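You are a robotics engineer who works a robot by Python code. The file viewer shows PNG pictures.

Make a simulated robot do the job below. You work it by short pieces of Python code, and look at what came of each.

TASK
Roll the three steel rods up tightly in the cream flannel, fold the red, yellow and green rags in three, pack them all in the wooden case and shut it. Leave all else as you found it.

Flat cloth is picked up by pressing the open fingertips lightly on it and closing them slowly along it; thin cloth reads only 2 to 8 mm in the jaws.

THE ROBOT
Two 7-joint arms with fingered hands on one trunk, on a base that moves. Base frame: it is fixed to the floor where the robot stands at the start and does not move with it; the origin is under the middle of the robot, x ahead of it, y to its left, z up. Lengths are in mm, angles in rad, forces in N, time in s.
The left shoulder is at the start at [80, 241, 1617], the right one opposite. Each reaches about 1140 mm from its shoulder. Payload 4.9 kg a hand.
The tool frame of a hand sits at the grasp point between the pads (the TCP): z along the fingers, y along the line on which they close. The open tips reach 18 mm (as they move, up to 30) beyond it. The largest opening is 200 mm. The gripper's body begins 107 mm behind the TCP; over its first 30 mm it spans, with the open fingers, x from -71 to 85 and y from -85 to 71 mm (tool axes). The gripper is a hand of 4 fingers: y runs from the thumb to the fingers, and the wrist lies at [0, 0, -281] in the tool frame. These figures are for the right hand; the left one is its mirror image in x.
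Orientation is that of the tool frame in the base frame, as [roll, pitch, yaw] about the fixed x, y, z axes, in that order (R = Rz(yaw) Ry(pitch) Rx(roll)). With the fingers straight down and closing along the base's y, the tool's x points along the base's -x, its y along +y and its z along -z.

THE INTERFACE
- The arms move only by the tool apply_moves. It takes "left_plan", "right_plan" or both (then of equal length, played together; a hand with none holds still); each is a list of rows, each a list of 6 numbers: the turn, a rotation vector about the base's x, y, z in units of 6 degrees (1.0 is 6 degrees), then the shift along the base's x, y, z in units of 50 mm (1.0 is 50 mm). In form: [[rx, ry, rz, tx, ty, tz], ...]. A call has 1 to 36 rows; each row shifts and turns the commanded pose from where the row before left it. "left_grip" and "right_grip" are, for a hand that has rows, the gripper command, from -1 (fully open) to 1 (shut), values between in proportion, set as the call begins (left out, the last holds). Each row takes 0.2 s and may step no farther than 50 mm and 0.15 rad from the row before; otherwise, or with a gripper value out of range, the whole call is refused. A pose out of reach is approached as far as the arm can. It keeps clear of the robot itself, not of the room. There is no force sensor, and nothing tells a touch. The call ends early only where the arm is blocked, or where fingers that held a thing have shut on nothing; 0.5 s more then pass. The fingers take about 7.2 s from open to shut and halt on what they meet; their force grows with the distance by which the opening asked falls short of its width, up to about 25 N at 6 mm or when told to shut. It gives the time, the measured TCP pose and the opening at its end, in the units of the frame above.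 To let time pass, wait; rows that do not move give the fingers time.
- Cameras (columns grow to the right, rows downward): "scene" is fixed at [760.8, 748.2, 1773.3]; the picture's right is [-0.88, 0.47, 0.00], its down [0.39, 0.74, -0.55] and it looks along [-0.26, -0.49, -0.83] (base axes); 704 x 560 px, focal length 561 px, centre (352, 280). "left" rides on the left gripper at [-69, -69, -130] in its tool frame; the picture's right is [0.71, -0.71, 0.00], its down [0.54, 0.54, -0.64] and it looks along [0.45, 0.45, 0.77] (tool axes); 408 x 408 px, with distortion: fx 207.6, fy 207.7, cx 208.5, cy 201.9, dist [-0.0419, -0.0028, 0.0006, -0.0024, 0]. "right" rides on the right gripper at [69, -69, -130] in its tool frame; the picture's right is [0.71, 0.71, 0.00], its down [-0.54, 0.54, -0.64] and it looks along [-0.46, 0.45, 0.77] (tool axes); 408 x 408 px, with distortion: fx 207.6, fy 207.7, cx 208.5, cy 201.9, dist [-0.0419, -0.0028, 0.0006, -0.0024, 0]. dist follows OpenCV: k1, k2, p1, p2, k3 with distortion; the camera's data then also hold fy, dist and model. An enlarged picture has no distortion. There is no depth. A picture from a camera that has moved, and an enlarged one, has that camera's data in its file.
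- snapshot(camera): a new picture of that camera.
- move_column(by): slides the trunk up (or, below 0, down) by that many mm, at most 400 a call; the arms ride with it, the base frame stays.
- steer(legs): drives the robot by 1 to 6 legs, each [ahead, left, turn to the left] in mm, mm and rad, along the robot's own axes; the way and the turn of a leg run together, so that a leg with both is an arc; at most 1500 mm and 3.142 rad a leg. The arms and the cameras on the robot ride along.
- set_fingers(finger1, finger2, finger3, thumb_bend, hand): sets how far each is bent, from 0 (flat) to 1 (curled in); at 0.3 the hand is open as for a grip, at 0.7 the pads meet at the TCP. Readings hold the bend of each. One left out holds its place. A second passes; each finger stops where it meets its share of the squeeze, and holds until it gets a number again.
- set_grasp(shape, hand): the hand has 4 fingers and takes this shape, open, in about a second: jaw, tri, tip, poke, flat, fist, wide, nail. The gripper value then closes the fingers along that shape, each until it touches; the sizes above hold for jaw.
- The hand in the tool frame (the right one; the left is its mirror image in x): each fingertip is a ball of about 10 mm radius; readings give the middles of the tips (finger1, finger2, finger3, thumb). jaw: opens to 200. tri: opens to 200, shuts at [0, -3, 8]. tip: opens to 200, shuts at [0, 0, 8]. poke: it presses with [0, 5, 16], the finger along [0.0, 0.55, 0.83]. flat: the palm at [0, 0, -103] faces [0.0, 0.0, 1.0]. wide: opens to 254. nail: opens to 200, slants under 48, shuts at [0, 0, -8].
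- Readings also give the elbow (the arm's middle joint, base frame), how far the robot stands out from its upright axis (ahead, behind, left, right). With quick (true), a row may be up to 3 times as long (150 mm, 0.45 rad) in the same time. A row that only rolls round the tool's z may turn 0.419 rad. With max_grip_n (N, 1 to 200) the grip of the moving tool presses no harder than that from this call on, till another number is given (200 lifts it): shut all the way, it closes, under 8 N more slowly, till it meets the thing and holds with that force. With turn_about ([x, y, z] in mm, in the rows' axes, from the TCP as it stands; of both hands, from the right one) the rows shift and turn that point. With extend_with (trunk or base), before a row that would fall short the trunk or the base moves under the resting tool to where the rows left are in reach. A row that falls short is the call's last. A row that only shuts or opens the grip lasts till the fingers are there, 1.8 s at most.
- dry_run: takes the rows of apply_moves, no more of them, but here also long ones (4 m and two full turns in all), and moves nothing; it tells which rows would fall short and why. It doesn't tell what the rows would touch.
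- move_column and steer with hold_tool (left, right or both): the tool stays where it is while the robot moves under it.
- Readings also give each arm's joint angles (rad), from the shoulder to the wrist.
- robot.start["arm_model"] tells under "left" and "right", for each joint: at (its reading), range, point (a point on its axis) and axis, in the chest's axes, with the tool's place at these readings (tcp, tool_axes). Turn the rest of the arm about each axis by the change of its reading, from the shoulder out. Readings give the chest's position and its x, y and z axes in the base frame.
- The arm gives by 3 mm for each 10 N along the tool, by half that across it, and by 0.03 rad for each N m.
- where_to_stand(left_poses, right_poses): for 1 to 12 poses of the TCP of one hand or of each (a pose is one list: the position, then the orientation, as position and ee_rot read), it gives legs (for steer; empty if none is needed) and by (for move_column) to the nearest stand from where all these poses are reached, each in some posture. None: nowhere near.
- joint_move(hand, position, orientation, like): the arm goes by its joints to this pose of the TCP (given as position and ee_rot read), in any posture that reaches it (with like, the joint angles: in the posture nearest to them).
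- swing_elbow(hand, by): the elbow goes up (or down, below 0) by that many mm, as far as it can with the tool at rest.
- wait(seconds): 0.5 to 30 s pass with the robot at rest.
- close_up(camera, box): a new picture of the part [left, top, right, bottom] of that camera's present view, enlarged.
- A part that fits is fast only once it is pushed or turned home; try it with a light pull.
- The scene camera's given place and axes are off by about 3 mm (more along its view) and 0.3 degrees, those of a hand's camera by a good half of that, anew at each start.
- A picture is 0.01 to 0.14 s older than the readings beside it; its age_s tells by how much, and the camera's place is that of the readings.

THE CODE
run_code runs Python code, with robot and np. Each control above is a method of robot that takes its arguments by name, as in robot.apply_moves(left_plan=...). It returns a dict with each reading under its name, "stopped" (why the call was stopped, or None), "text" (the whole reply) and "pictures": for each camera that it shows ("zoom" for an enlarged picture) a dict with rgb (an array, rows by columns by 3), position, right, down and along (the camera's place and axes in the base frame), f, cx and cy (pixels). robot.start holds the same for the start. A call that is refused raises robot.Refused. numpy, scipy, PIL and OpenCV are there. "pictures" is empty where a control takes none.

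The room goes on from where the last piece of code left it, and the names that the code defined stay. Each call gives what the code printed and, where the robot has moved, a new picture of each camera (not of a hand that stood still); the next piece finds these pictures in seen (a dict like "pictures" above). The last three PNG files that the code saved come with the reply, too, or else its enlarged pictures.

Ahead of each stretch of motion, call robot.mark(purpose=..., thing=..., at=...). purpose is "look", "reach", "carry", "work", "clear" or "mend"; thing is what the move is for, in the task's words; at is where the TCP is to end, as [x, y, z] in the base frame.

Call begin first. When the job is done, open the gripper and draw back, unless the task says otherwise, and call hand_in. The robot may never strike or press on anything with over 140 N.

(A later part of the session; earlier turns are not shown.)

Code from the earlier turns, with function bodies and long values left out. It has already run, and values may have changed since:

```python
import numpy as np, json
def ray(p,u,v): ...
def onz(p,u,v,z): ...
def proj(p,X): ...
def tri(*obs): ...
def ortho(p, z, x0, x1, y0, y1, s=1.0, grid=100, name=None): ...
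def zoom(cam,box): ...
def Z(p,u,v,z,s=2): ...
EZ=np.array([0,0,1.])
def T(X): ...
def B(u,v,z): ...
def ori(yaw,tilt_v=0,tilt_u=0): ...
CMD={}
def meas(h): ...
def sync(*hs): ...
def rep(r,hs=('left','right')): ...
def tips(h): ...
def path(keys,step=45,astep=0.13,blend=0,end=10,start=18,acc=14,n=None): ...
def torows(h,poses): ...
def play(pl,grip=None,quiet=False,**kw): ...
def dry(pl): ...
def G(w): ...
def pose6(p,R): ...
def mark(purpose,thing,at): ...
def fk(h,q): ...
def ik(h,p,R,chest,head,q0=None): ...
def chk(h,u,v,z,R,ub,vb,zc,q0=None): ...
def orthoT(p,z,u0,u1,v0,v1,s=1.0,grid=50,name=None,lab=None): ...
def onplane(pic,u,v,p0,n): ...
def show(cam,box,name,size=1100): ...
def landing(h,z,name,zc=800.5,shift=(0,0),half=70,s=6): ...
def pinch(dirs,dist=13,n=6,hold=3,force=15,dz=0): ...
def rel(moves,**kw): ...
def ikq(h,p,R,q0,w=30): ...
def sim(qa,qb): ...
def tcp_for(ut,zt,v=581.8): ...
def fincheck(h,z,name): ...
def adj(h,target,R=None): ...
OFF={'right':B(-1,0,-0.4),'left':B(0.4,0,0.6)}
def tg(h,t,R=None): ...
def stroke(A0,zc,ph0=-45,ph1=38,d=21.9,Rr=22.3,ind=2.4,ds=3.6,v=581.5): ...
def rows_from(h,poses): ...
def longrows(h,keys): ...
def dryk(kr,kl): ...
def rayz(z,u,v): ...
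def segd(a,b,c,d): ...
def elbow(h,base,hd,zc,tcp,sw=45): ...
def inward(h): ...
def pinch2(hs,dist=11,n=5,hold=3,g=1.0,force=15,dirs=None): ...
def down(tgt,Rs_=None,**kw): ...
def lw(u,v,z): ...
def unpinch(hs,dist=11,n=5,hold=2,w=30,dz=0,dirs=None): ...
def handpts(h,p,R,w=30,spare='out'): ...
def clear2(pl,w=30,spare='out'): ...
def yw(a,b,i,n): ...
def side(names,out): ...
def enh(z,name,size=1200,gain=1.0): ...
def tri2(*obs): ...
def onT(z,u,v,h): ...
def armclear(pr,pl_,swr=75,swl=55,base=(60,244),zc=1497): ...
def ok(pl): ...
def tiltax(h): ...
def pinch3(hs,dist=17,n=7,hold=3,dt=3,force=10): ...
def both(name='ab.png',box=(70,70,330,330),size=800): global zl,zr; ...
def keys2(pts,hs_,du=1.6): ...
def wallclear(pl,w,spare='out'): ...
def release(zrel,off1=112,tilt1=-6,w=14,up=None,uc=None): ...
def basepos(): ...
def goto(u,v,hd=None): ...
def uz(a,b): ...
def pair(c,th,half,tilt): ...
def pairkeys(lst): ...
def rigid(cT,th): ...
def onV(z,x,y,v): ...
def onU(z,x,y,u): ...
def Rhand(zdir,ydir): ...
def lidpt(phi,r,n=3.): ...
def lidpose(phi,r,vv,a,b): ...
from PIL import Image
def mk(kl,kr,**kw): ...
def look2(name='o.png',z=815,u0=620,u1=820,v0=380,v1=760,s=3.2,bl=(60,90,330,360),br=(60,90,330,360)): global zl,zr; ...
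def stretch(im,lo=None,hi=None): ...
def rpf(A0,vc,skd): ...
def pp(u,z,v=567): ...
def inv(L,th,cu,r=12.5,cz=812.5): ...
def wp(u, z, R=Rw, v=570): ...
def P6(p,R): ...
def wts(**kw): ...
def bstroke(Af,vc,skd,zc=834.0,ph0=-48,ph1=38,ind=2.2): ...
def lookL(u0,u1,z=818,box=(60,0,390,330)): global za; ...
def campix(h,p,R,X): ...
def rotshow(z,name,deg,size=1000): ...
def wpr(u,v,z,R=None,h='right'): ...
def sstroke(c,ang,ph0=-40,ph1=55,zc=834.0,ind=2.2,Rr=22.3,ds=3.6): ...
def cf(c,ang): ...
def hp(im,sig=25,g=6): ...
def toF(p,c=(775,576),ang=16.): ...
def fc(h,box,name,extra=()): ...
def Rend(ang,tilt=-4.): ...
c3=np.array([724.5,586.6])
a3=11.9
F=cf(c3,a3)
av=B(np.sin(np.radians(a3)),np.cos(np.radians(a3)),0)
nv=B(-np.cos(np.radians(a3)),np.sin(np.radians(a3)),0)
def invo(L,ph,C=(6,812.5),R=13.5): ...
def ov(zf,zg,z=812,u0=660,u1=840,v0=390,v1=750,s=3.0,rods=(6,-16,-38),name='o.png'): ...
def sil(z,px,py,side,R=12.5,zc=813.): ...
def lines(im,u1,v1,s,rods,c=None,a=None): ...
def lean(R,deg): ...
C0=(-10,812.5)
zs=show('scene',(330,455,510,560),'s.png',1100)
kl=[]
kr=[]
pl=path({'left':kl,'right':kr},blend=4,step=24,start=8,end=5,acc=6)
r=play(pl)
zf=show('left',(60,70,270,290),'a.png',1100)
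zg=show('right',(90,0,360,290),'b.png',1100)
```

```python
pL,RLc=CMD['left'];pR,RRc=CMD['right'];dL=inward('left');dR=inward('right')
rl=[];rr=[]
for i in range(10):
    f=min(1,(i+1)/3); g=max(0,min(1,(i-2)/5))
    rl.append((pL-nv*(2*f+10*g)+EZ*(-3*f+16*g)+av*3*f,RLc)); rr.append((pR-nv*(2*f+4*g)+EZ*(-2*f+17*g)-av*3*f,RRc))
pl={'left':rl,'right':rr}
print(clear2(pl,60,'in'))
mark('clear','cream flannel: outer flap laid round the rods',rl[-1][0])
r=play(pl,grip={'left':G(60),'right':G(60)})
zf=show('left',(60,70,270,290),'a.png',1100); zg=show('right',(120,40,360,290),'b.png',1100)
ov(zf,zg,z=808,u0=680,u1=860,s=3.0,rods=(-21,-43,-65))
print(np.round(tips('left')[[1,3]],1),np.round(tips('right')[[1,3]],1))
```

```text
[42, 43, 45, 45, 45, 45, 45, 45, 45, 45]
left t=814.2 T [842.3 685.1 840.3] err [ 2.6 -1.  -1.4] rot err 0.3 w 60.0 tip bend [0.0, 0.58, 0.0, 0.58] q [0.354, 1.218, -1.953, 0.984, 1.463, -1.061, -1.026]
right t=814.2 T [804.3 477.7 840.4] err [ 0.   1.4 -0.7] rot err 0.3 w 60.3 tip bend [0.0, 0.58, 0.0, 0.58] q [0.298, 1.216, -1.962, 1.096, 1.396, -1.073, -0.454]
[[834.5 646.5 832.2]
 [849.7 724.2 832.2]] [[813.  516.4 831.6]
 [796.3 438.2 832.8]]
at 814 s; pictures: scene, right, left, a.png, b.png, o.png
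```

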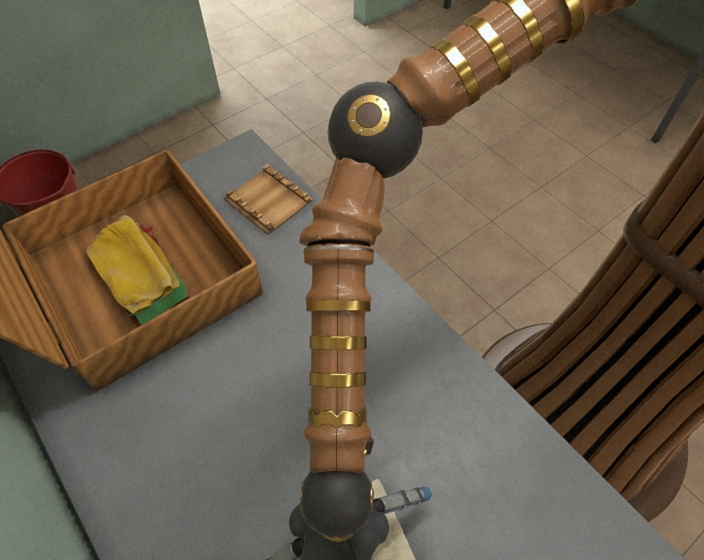

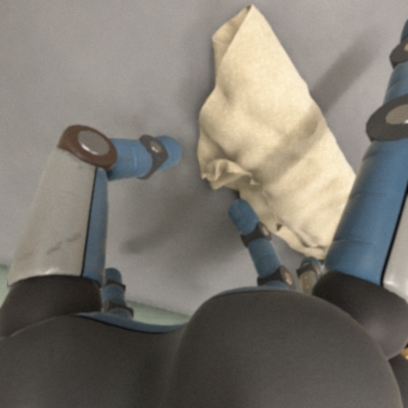

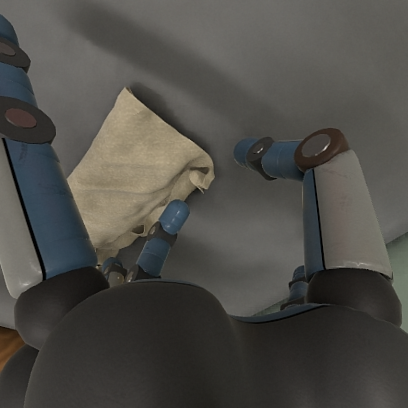

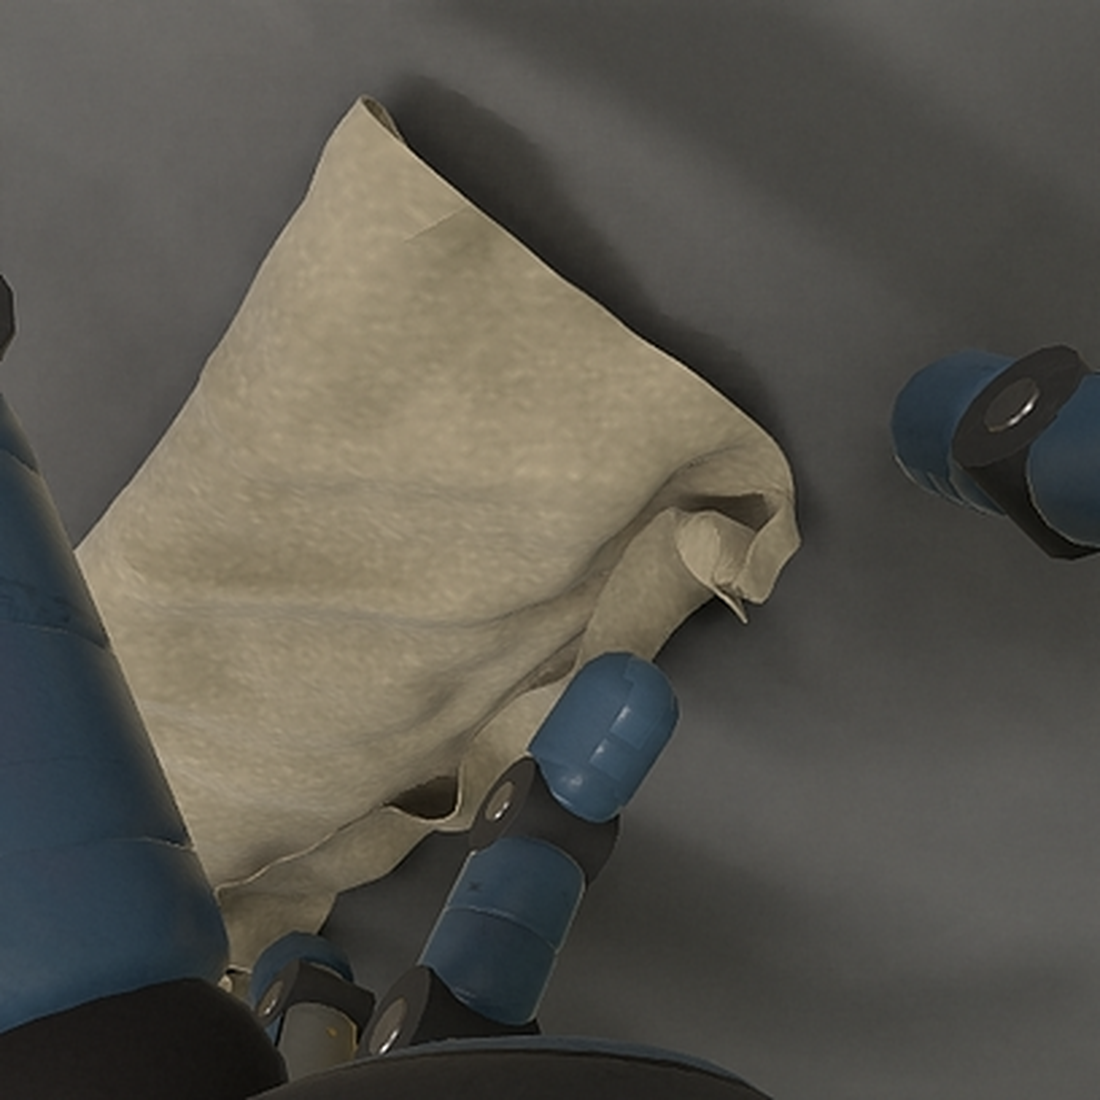

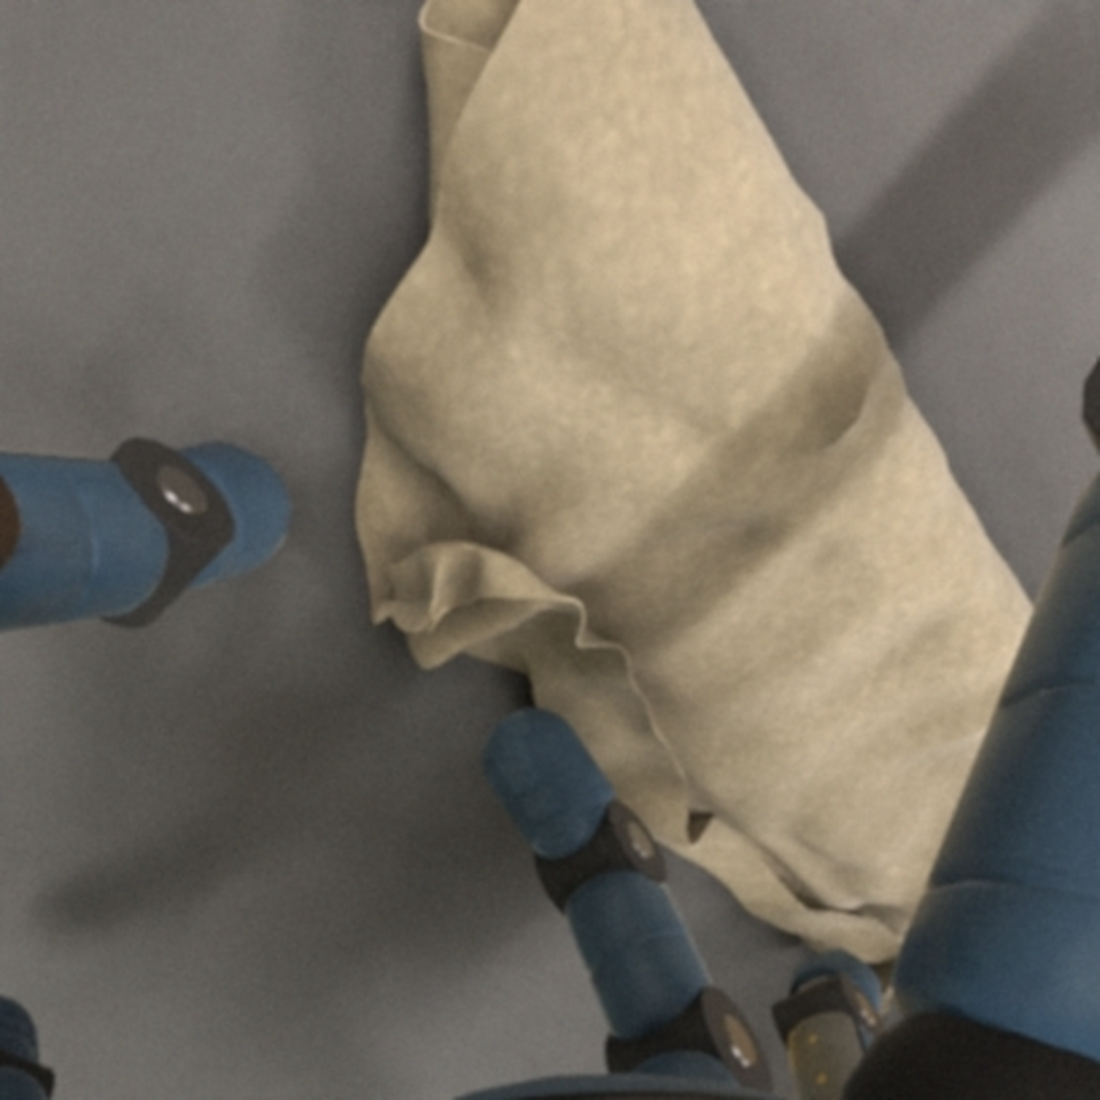

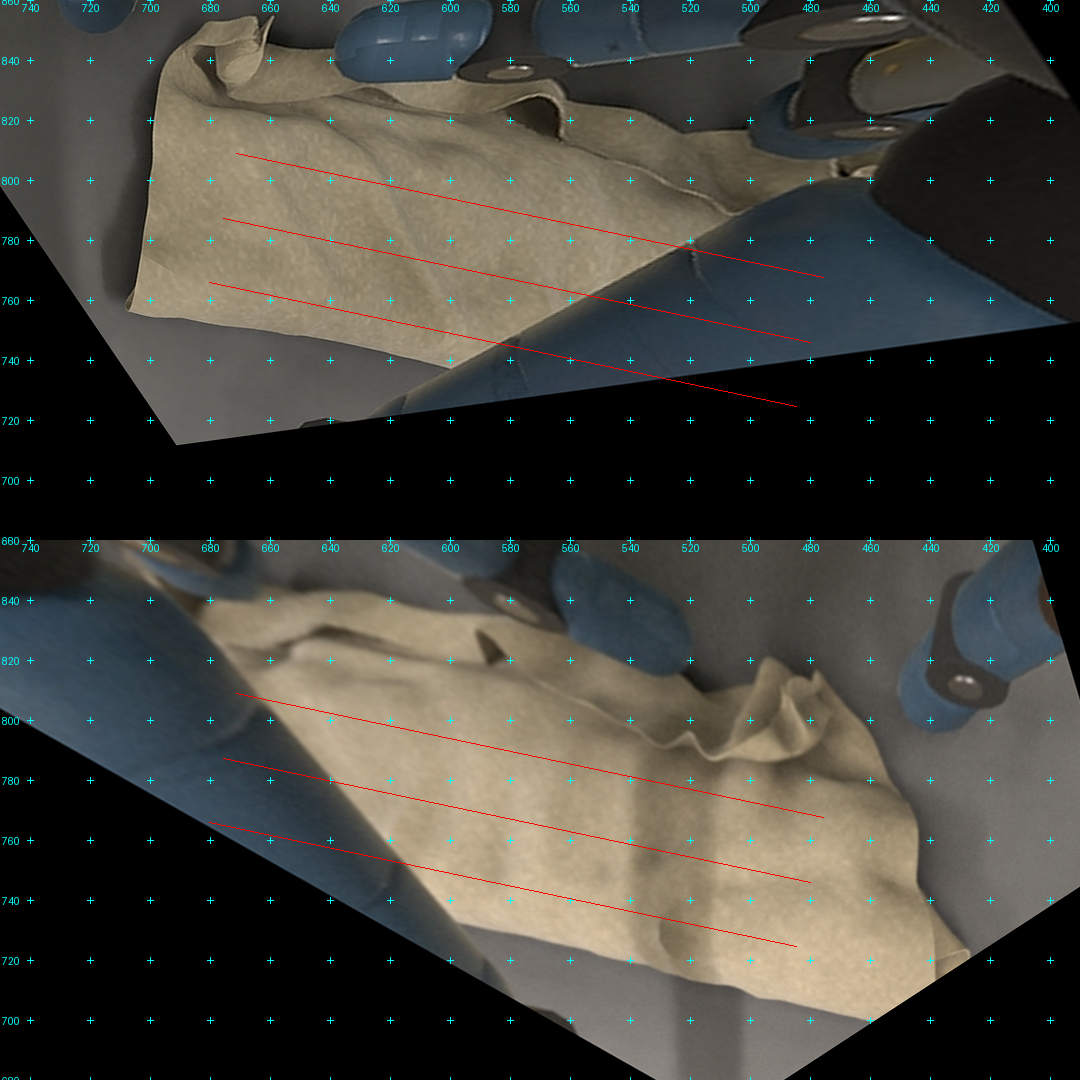

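```python
print('near',[sil(zg,*p,1,R=12.5) for p in ((720,50),(800,190),(838,270),(905,385),(955,490),(1025,600))],[sil(zf,*p,1,R=12.5) for p in ((310,190),(240,315),(170,440),(90,540))])
```

```text
near [(-15.6, -123.3), (-16.1, -99.1), (-17.3, -84.1), (-17.8, -58.0), (-19.7, -31.5), (-19.6, 3.9)] [(-20.7, 110.7), (-22.6, 85.7), (-24.7, 56.3), (-23.7, 25.5)]
at 814 s; pictures: none, as the robot has not moved
```

```python
for h in ('left','right'): OFF[h]=meas(h)[0]-CMD[h][0]
pts,adv=stroke(0.,833.7,ph0=-35,ph1=8,ind=1.7,ds=4.2); print(adv,len(pts),np.round(pts,1).tolist())
X0,z0=pts[0];X1,z1=pts[-1]
seq=[(X0-9,z0+15),(X0-3,z0+13),(X0-1,z0+7),(X0-0.5,z0+2.5)]+pts+[(X1+1,z1+5),(X1-2,z1+15),(X1-10,z1+30),(X1-22,z1+44),(X1-30,z1+52)]
RL=ori(-193.5);RR=ori(-13.5)
pl={'left':[tg('left',F(-68+X,112+0.03*X,z+8.2),RL) for X,z in seq],'right':[tg('right',F(-63.5+X,-89+0.03*X,z+8.2),RR) for X,z in seq]}
print(toF(T(meas('left')[0]),c3,a3),toF(T(meas('right')[0]),c3,a3),[np.round(toF(T(pl[h][0][0]+OFF[h]),c3,a3),1) for h in pl],np.round(T(pl['left'][0][0]+OFF['left']),1))
print(ok(pl),min(clear2(pl,60,'out')))
```

```text
62.51994148298505 16 [[-12.8, 828.0], [-5.0, 830.0], [3.1, 831.4], [11.4, 832.0], [19.7, 831.9], [27.9, 831.4], [35.9, 830.6], [43.9, 831.4], [52.1, 831.9], [60.4, 832.0], [68.7, 831.7], [76.8, 831.0], [84.7, 831.0], [92.8, 831.7], [101.1, 832.0], [109.4, 831.8]]
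[-95.  120.7] [-100.6  -90.1] [array([-89.8, 111.3]), array([-85.3, -89.7])] [835.3 677.  851.2]
True 34
at 814 s; pictures: scene
```

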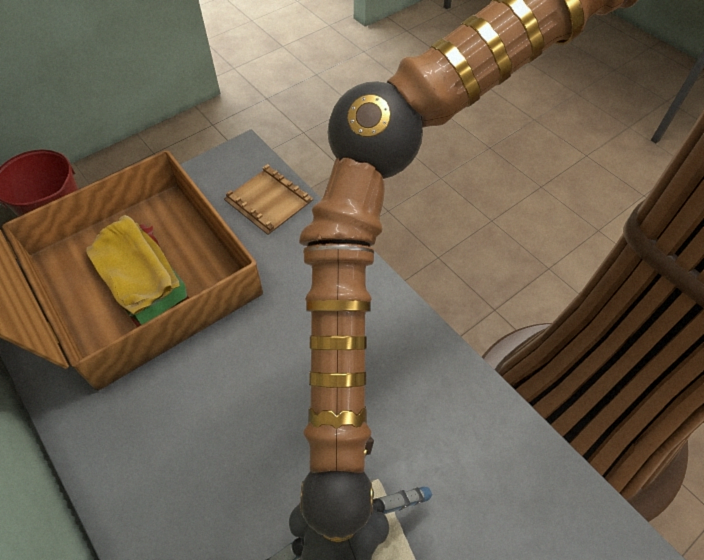

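```python
for h in pl: pl[h]=[((CMD[h][0]*0.55+pl[h][0][0]*0.45)+EZ*2,pl[h][0][1])]+pl[h]
mark('work','cream flannel with the rods: roll it on',pl['left'][-1][0])
r=play(pl)
zf=show('left',(60,60,290,290),'a.png',1100); zg=show('right',(120,40,360,290),'b.png',1100)
ov(zf,zg,z=815,u0=620,u1=800,s=3.0,rods=(41,19,-3))
```

```text
left t=820.0 T [735.7 700.8 892.5] err [ 1.3 -1.1 -0.9] rot err 0.2 w 59.5 tip bend [0.0, 0.58, 0.0, 0.58] q [0.581, 1.349, -2.068, 1.527, 1.337, -1.075, -0.735]
right t=820.0 T [690.9 504.7 892.7] err [-0.2  1.   0.1] rot err 0.1 w 60.1 tip bend [0.0, 0.58, 0.0, 0.58] q [0.424, 1.307, -2.033, 1.578, 1.269, -1.127, -0.058]
at 820 s; pictures: scene, right, left, a.png, b.png, o.png
```

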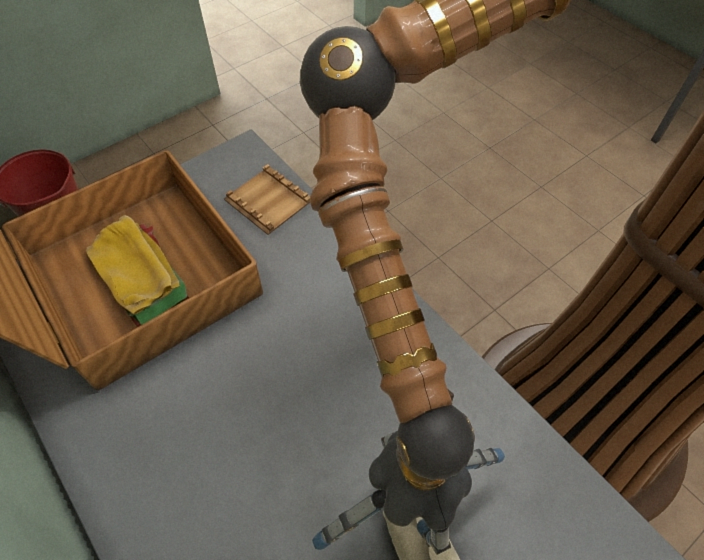

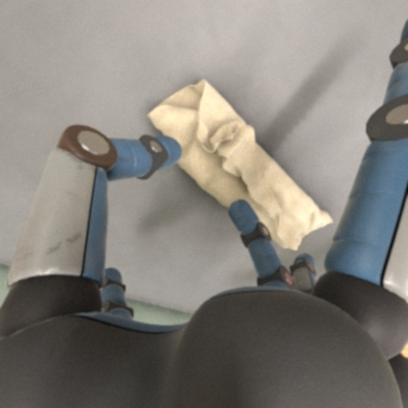

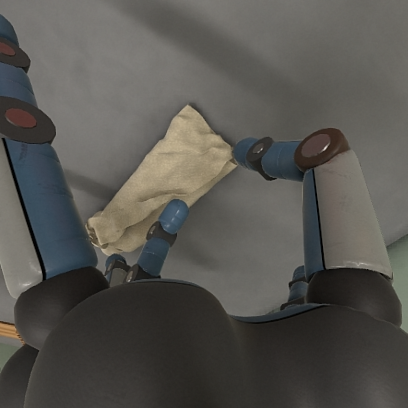

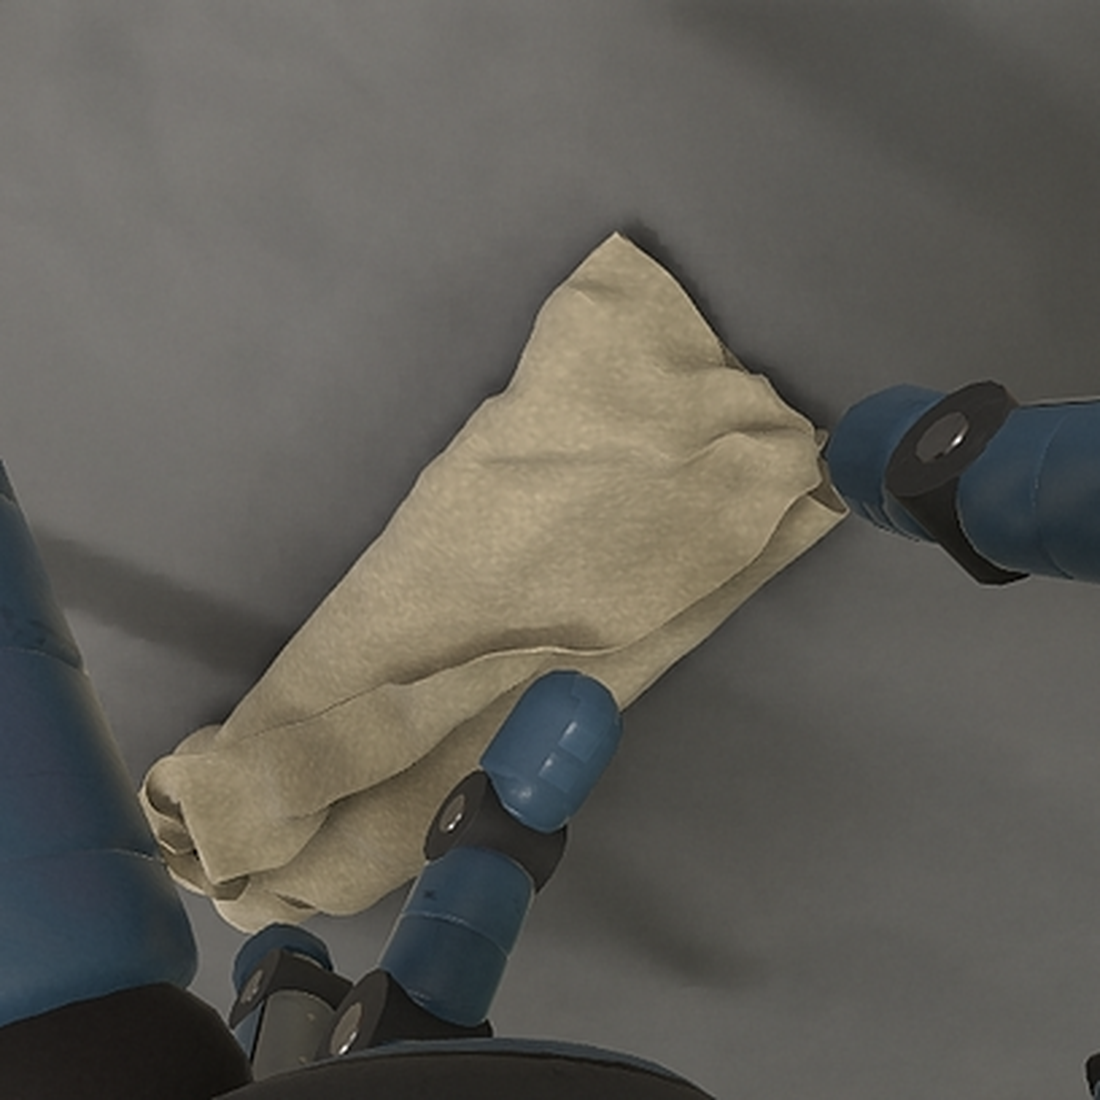

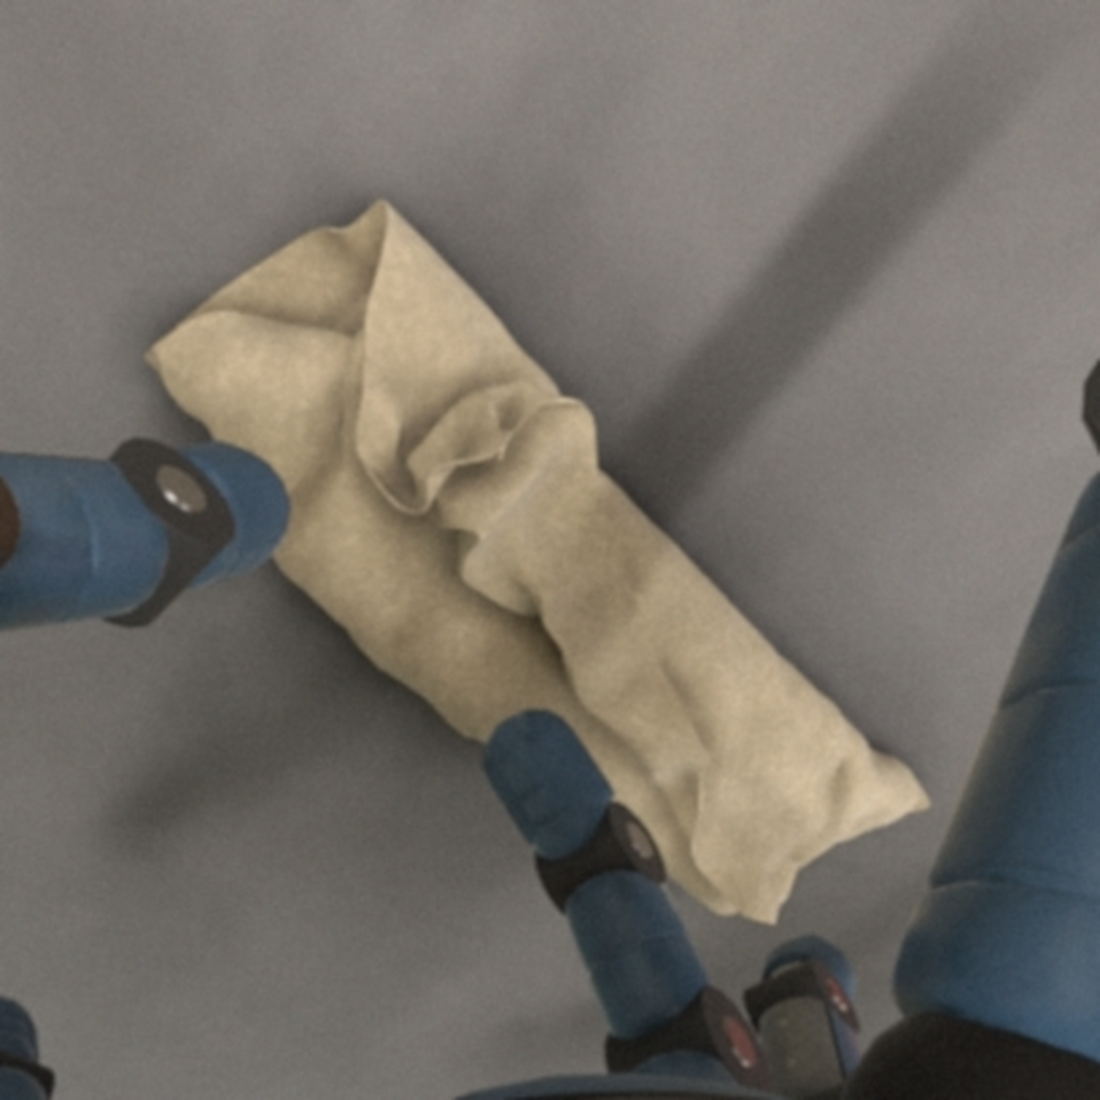

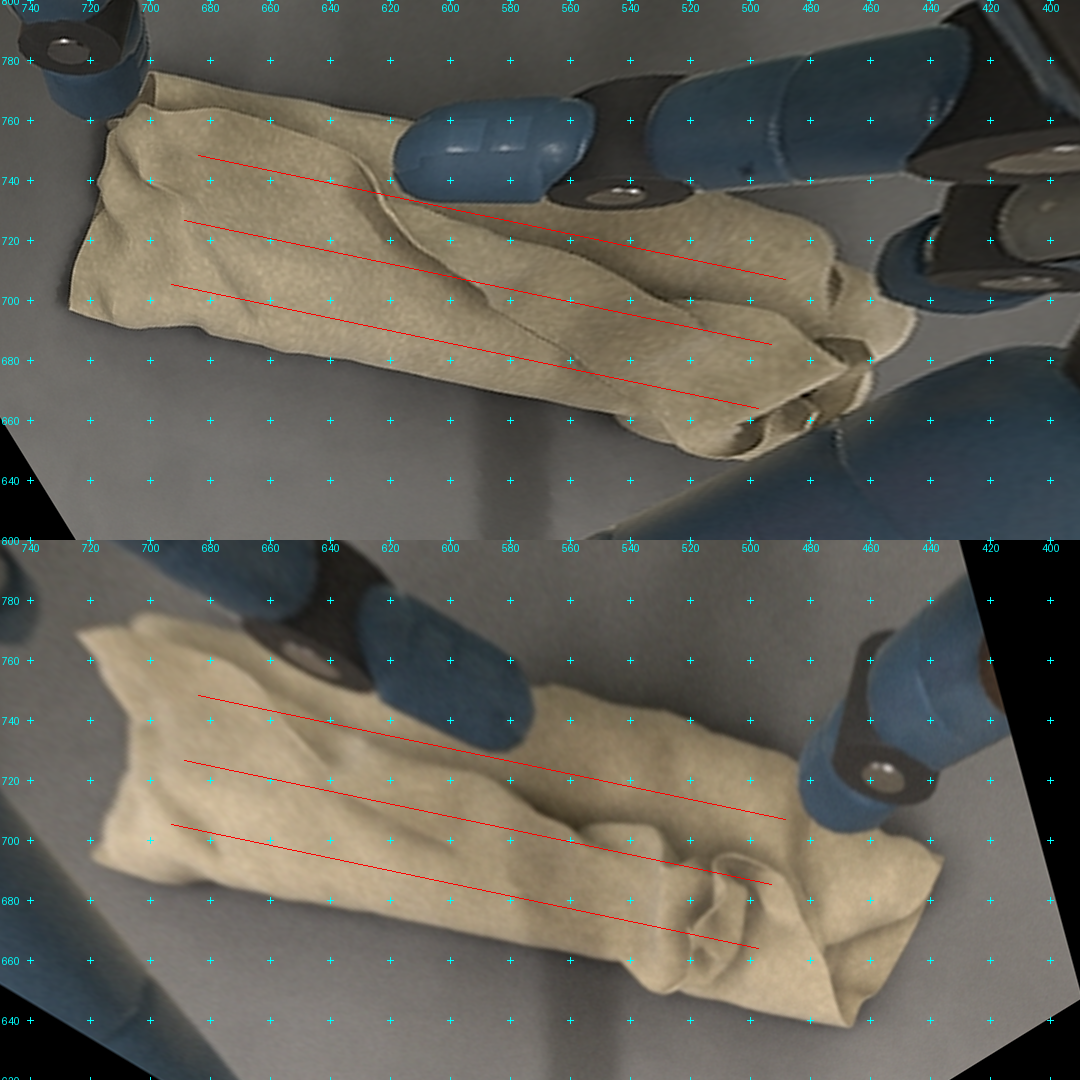

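```python
import inspect
zf=zoom('left',(40,40,368,368)); zg=zoom('right',(40,40,368,368))
Image.fromarray(np.hstack([np.array(Image.fromarray(z['rgb']).resize((900,900),Image.LANCZOS)) for z in (zf,zg)])).save('ab.png')
s=robot.snapshot(camera='scene')['pictures']['scene']
Image.fromarray(s['rgb']).resize((1408,1120),Image.LANCZOS).save('s.png')
ov(zf,zg,z=826,u0=630,u1=810,v0=400,v1=770,s=3.2,rods=(41,19,-3))
print(zf['rgb'].shape)
```

```text
(408, 408, 3)
at 820 s; pictures: ab.png, s.png, o.png
```

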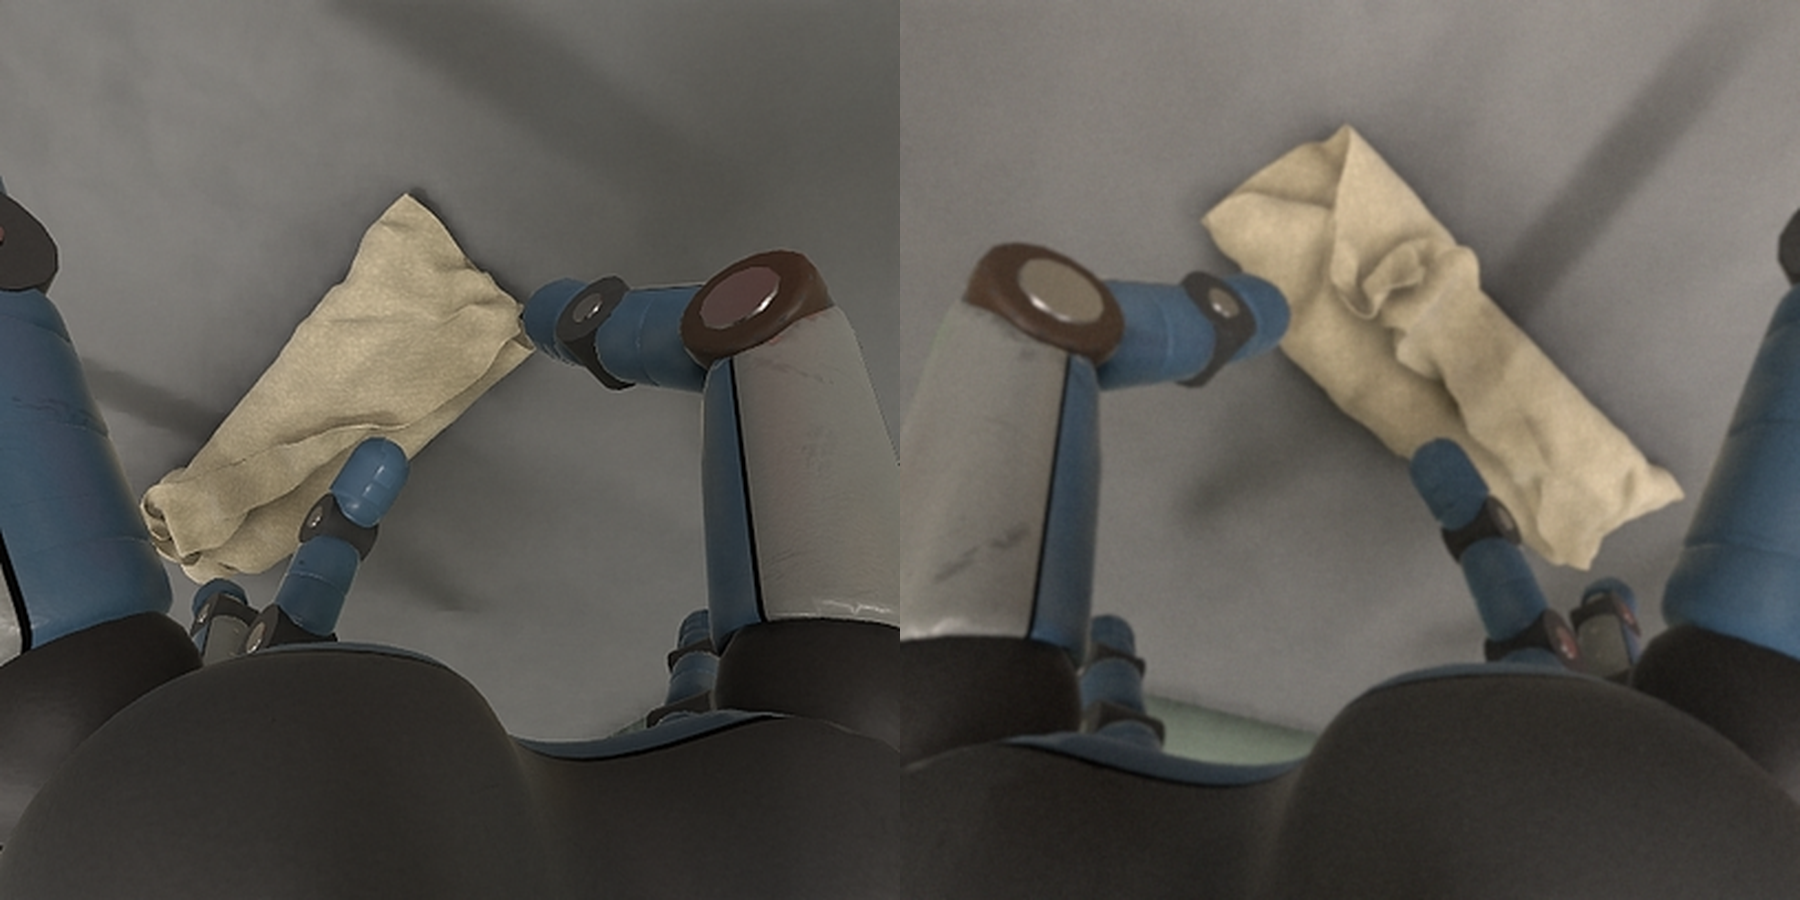

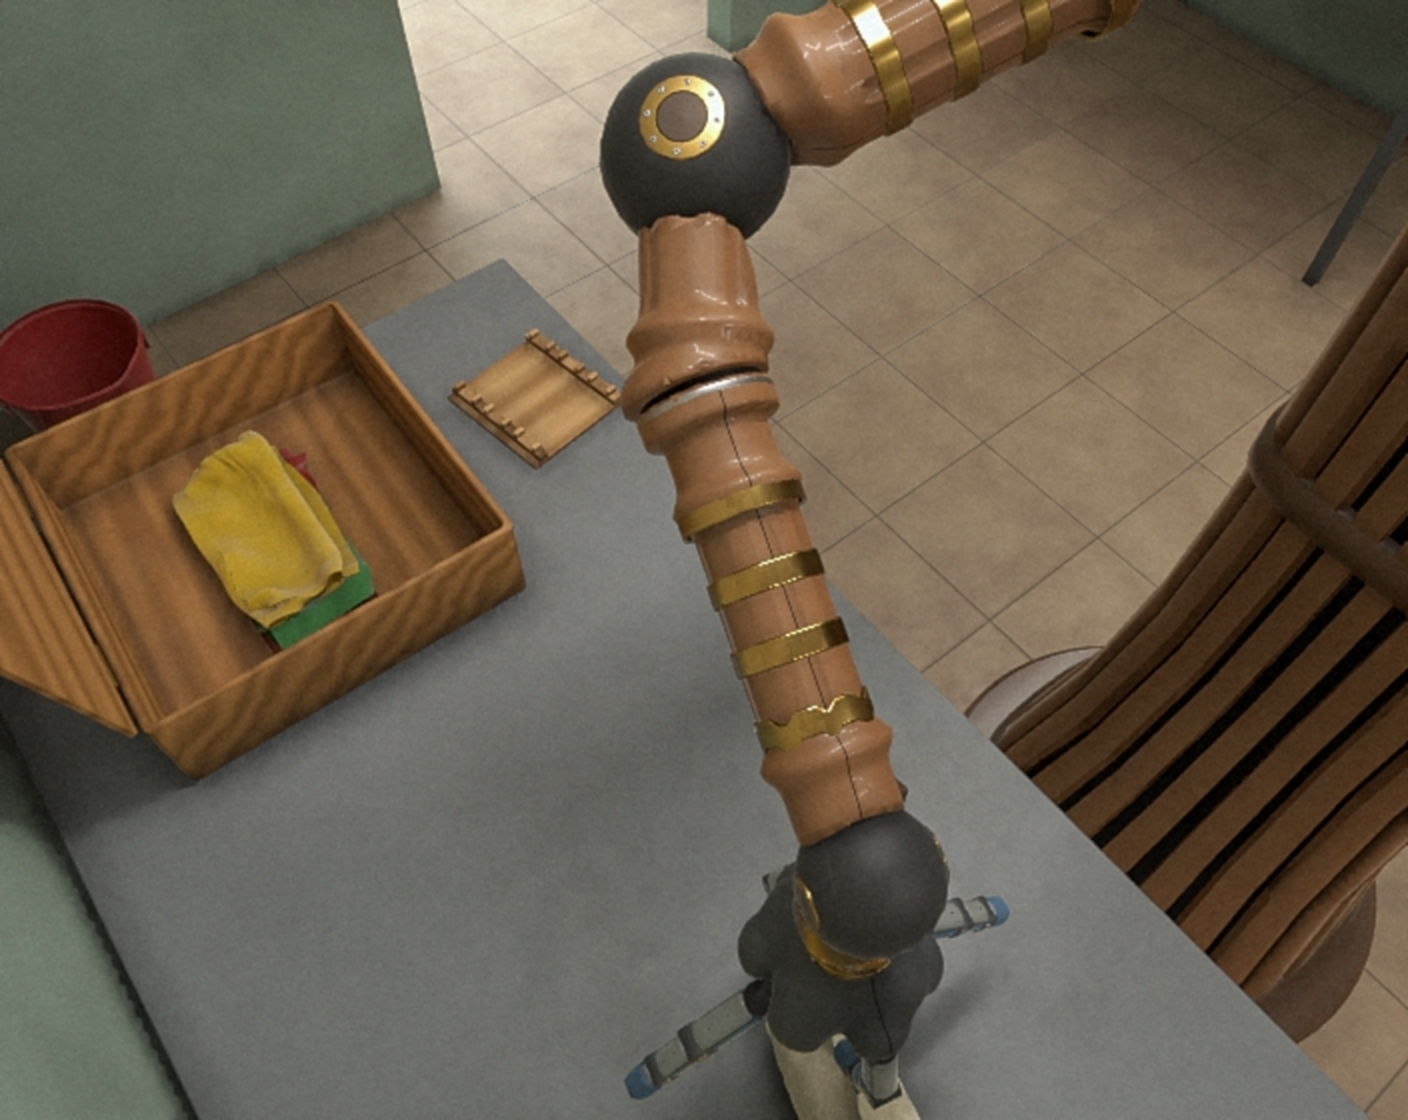

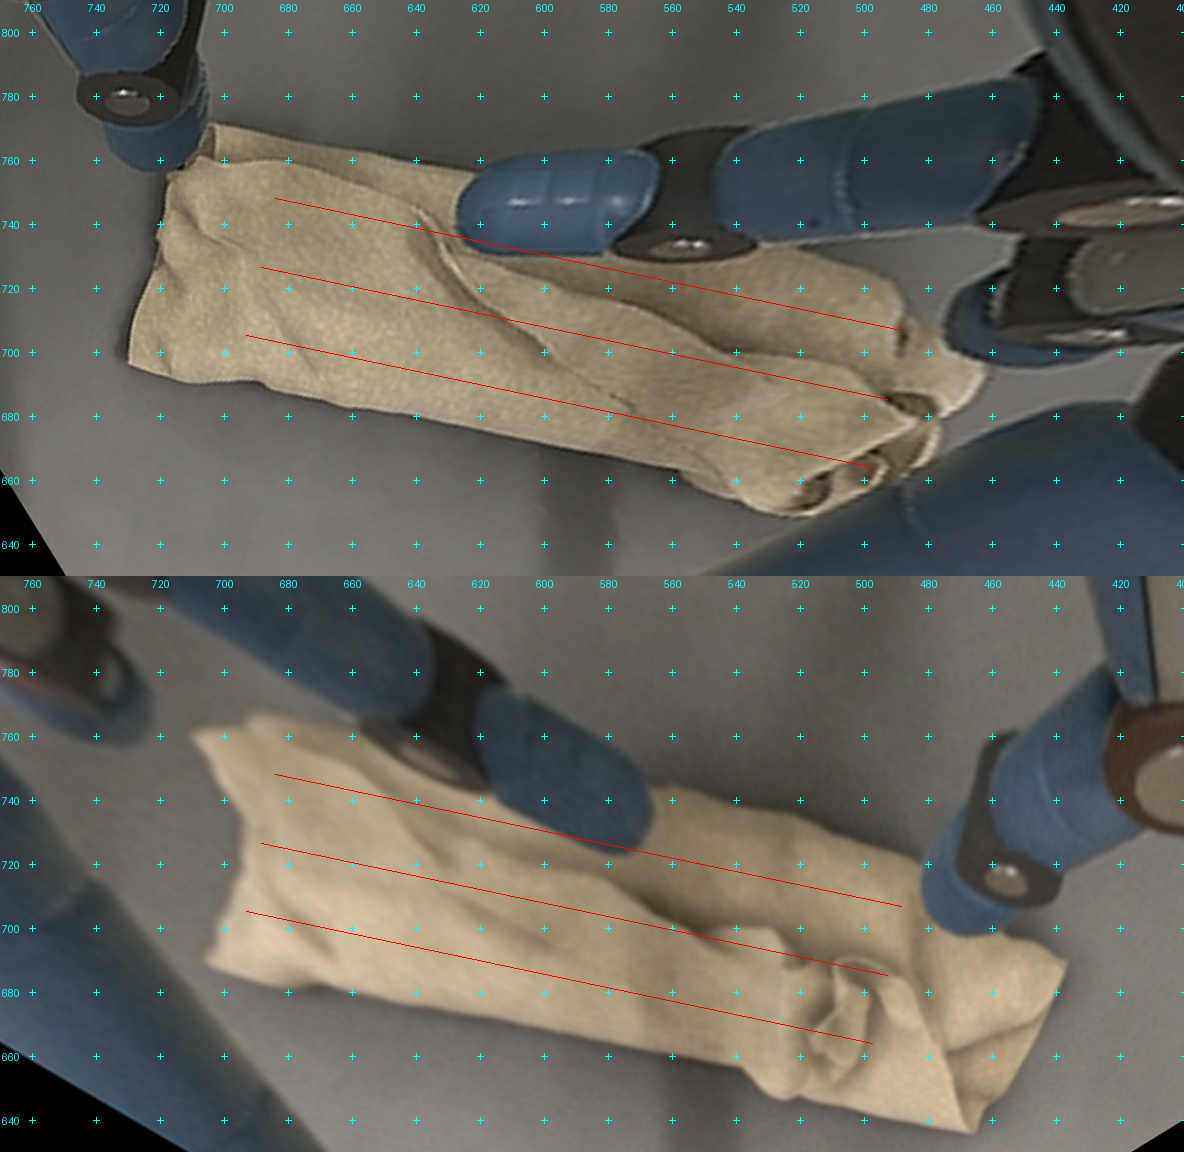

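```python
z1=show('right',(135,75,275,215),'a.png',1000)
z2=show('left',(75,155,195,275),'b.png',1000)
z3=show('left',(140,95,260,215),'c.png',1000)
```

```text
at 820 s; pictures: a.png, b.png, c.png
```

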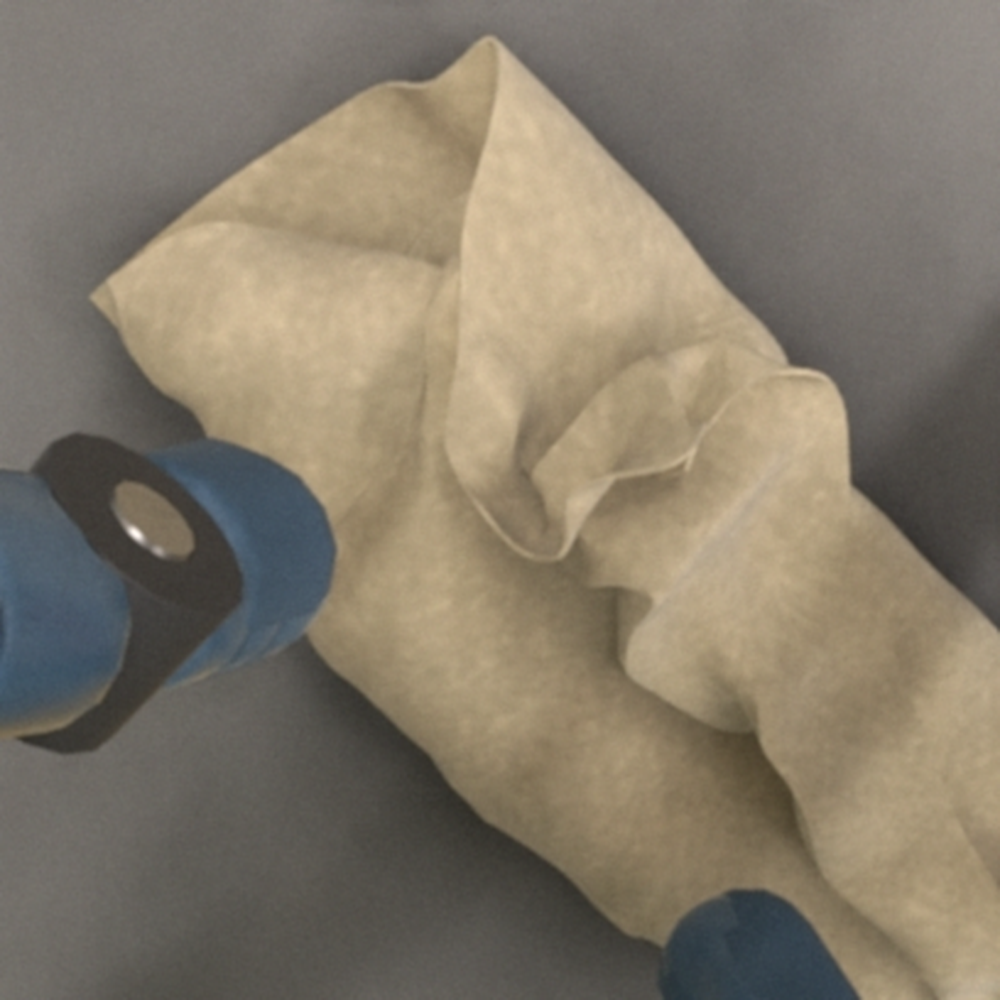

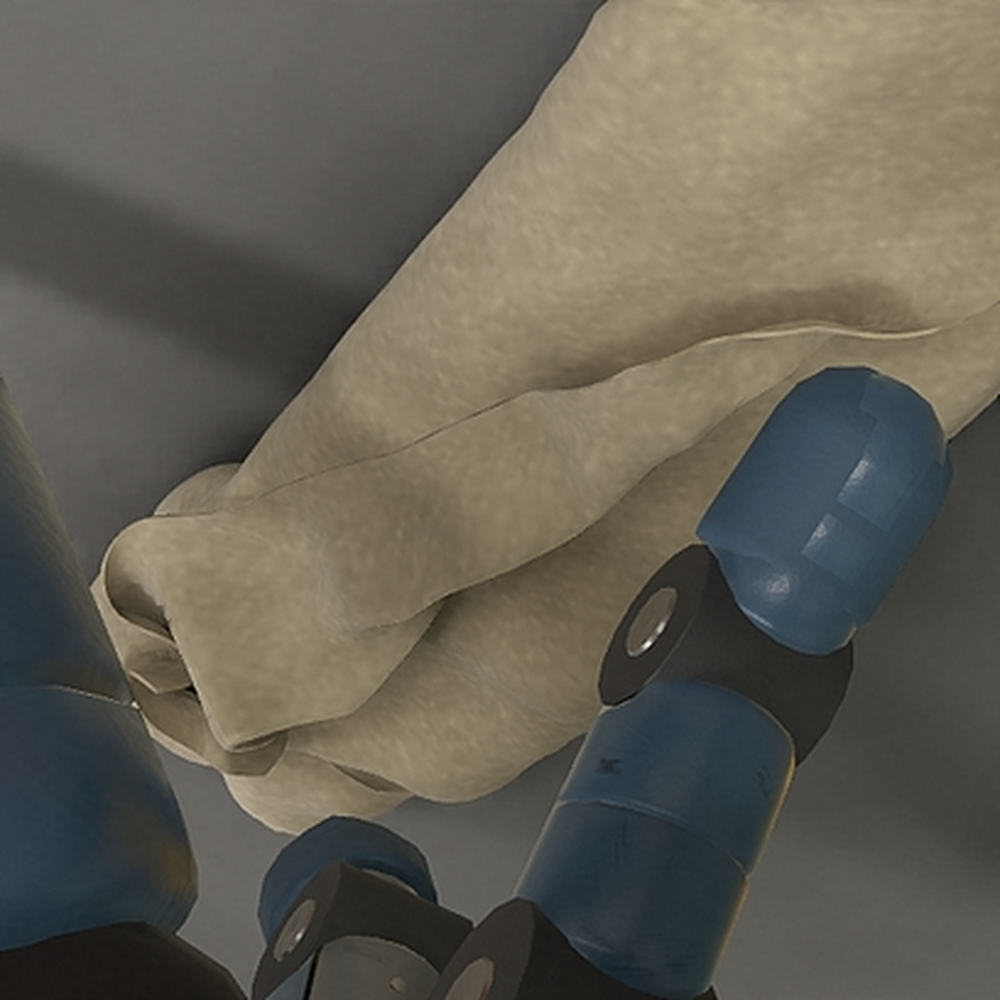

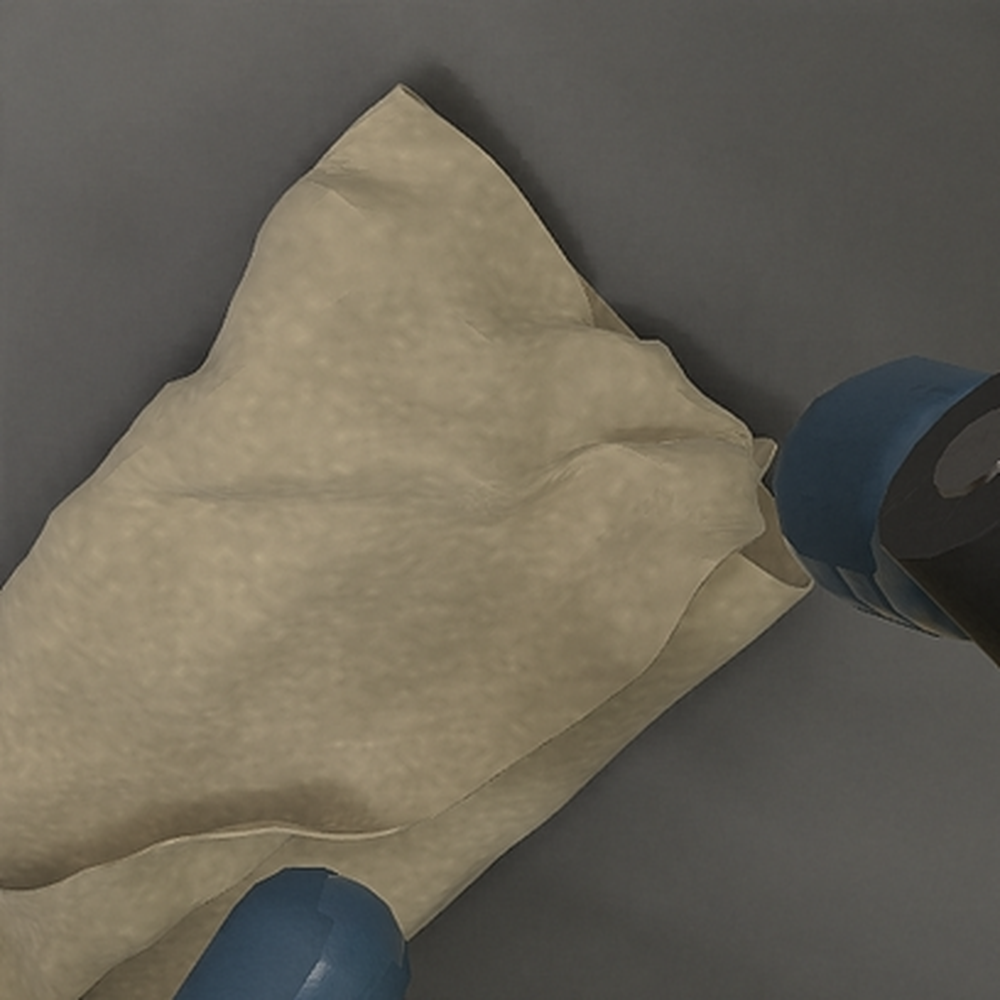

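```python
def epi(zA,pA,zB,zs=(820,830,840,850,860,870)):
    out=[]
    for zz in zs:
        p=onT(zA,pA[0]/zA['k'],pA[1]/zA['k'],zz); q=proj(zB,np.array([B(*p)]))[0]*zB['k']
        out.append((zz,tuple(np.round(toF(p,c3,a3))),tuple(np.round(q))))
    return out
for p in [(560,560),(610,480),(690,465),(770,375),(830,380),(630,670),(745,730),(450,450),(725,340),(535,475)]:
    print(p,[(a,[int(x) for x in b],[int(x) for x in c]) for a,b,c in epi(z1,p,z2)])
```

```text
(560, 560) [(820, [21, -146], [173, 814]), (830, [24, -146], [133, 851]), (840, [27, -147], [92, 891]), (850, [31, -147], [48, 932]), (860, [34, -148], [1, 976]), (870, [37, -148], [-48, 1023])]
(610, 480) [(820, [26, -146], [147, 804]), (830, [29, -147], [108, 842]), (840, [32, -147], [66, 882]), (850, [35, -148], [23, 924]), (860, [38, -148], [-23, 968]), (870, [41, -148], [-72, 1016])]
(690, 465) [(820, [30, -144], [135, 791]), (830, [32, -144], [96, 829]), (840, [35, -145], [54, 869]), (850, [38, -146], [11, 912]), (860, [41, -146], [-35, 957]), (870, [44, -146], [-84, 1005])]
(770, 375) [(820, [36, -144], [103, 776]), (830, [38, -144], [65, 815]), (840, [41, -145], [24, 856]), (850, [43, -145], [-19, 900]), (860, [46, -146], [-65, 946]), (870, [48, -146], [-113, 994])]
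(830, 380) [(820, [38, -141], [98, 766]), (830, [40, -142], [60, 805]), (840, [43, -142], [19, 847]), (850, [45, -143], [-24, 891]), (860, [48, -144], [-70, 938]), (870, [50, -144], [-118, 987])]
(630, 670) [(820, [19, -140], [196, 804]), (830, [22, -141], [156, 842]), (840, [26, -141], [113, 882]), (850, [29, -142], [68, 924]), (860, [32, -143], [21, 969]), (870, [36, -144], [-29, 1016])]
(745, 730) [(820, [21, -133], [201, 786]), (830, [24, -134], [161, 824]), (840, [27, -136], [118, 865]), (850, [30, -136], [72, 908]), (860, [34, -138], [24, 953]), (870, [37, -139], [-27, 1002])]
(450, 450) [(820, [21, -154], [154, 829]), (830, [24, -154], [116, 866]), (840, [28, -154], [75, 905]), (850, [31, -154], [32, 945]), (860, [34, -154], [-14, 989]), (870, [38, -154], [-62, 1035])]
(725, 340) [(820, [36, -146], [99, 783]), (830, [38, -147], [61, 822]), (840, [41, -147], [20, 862]), (850, [43, -148], [-22, 906]), (860, [46, -148], [-68, 951]), (870, [48, -148], [-116, 1000])]
(535, 475) [(820, [23, -150], [153, 816]), (830, [26, -150], [114, 853]), (840, [30, -150], [73, 893]), (850, [33, -150], [29, 934]), (860, [36, -150], [-17, 978]), (870, [39, -151], [-65, 1025])]
at 820 s; pictures: none, as the robot has not moved
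```

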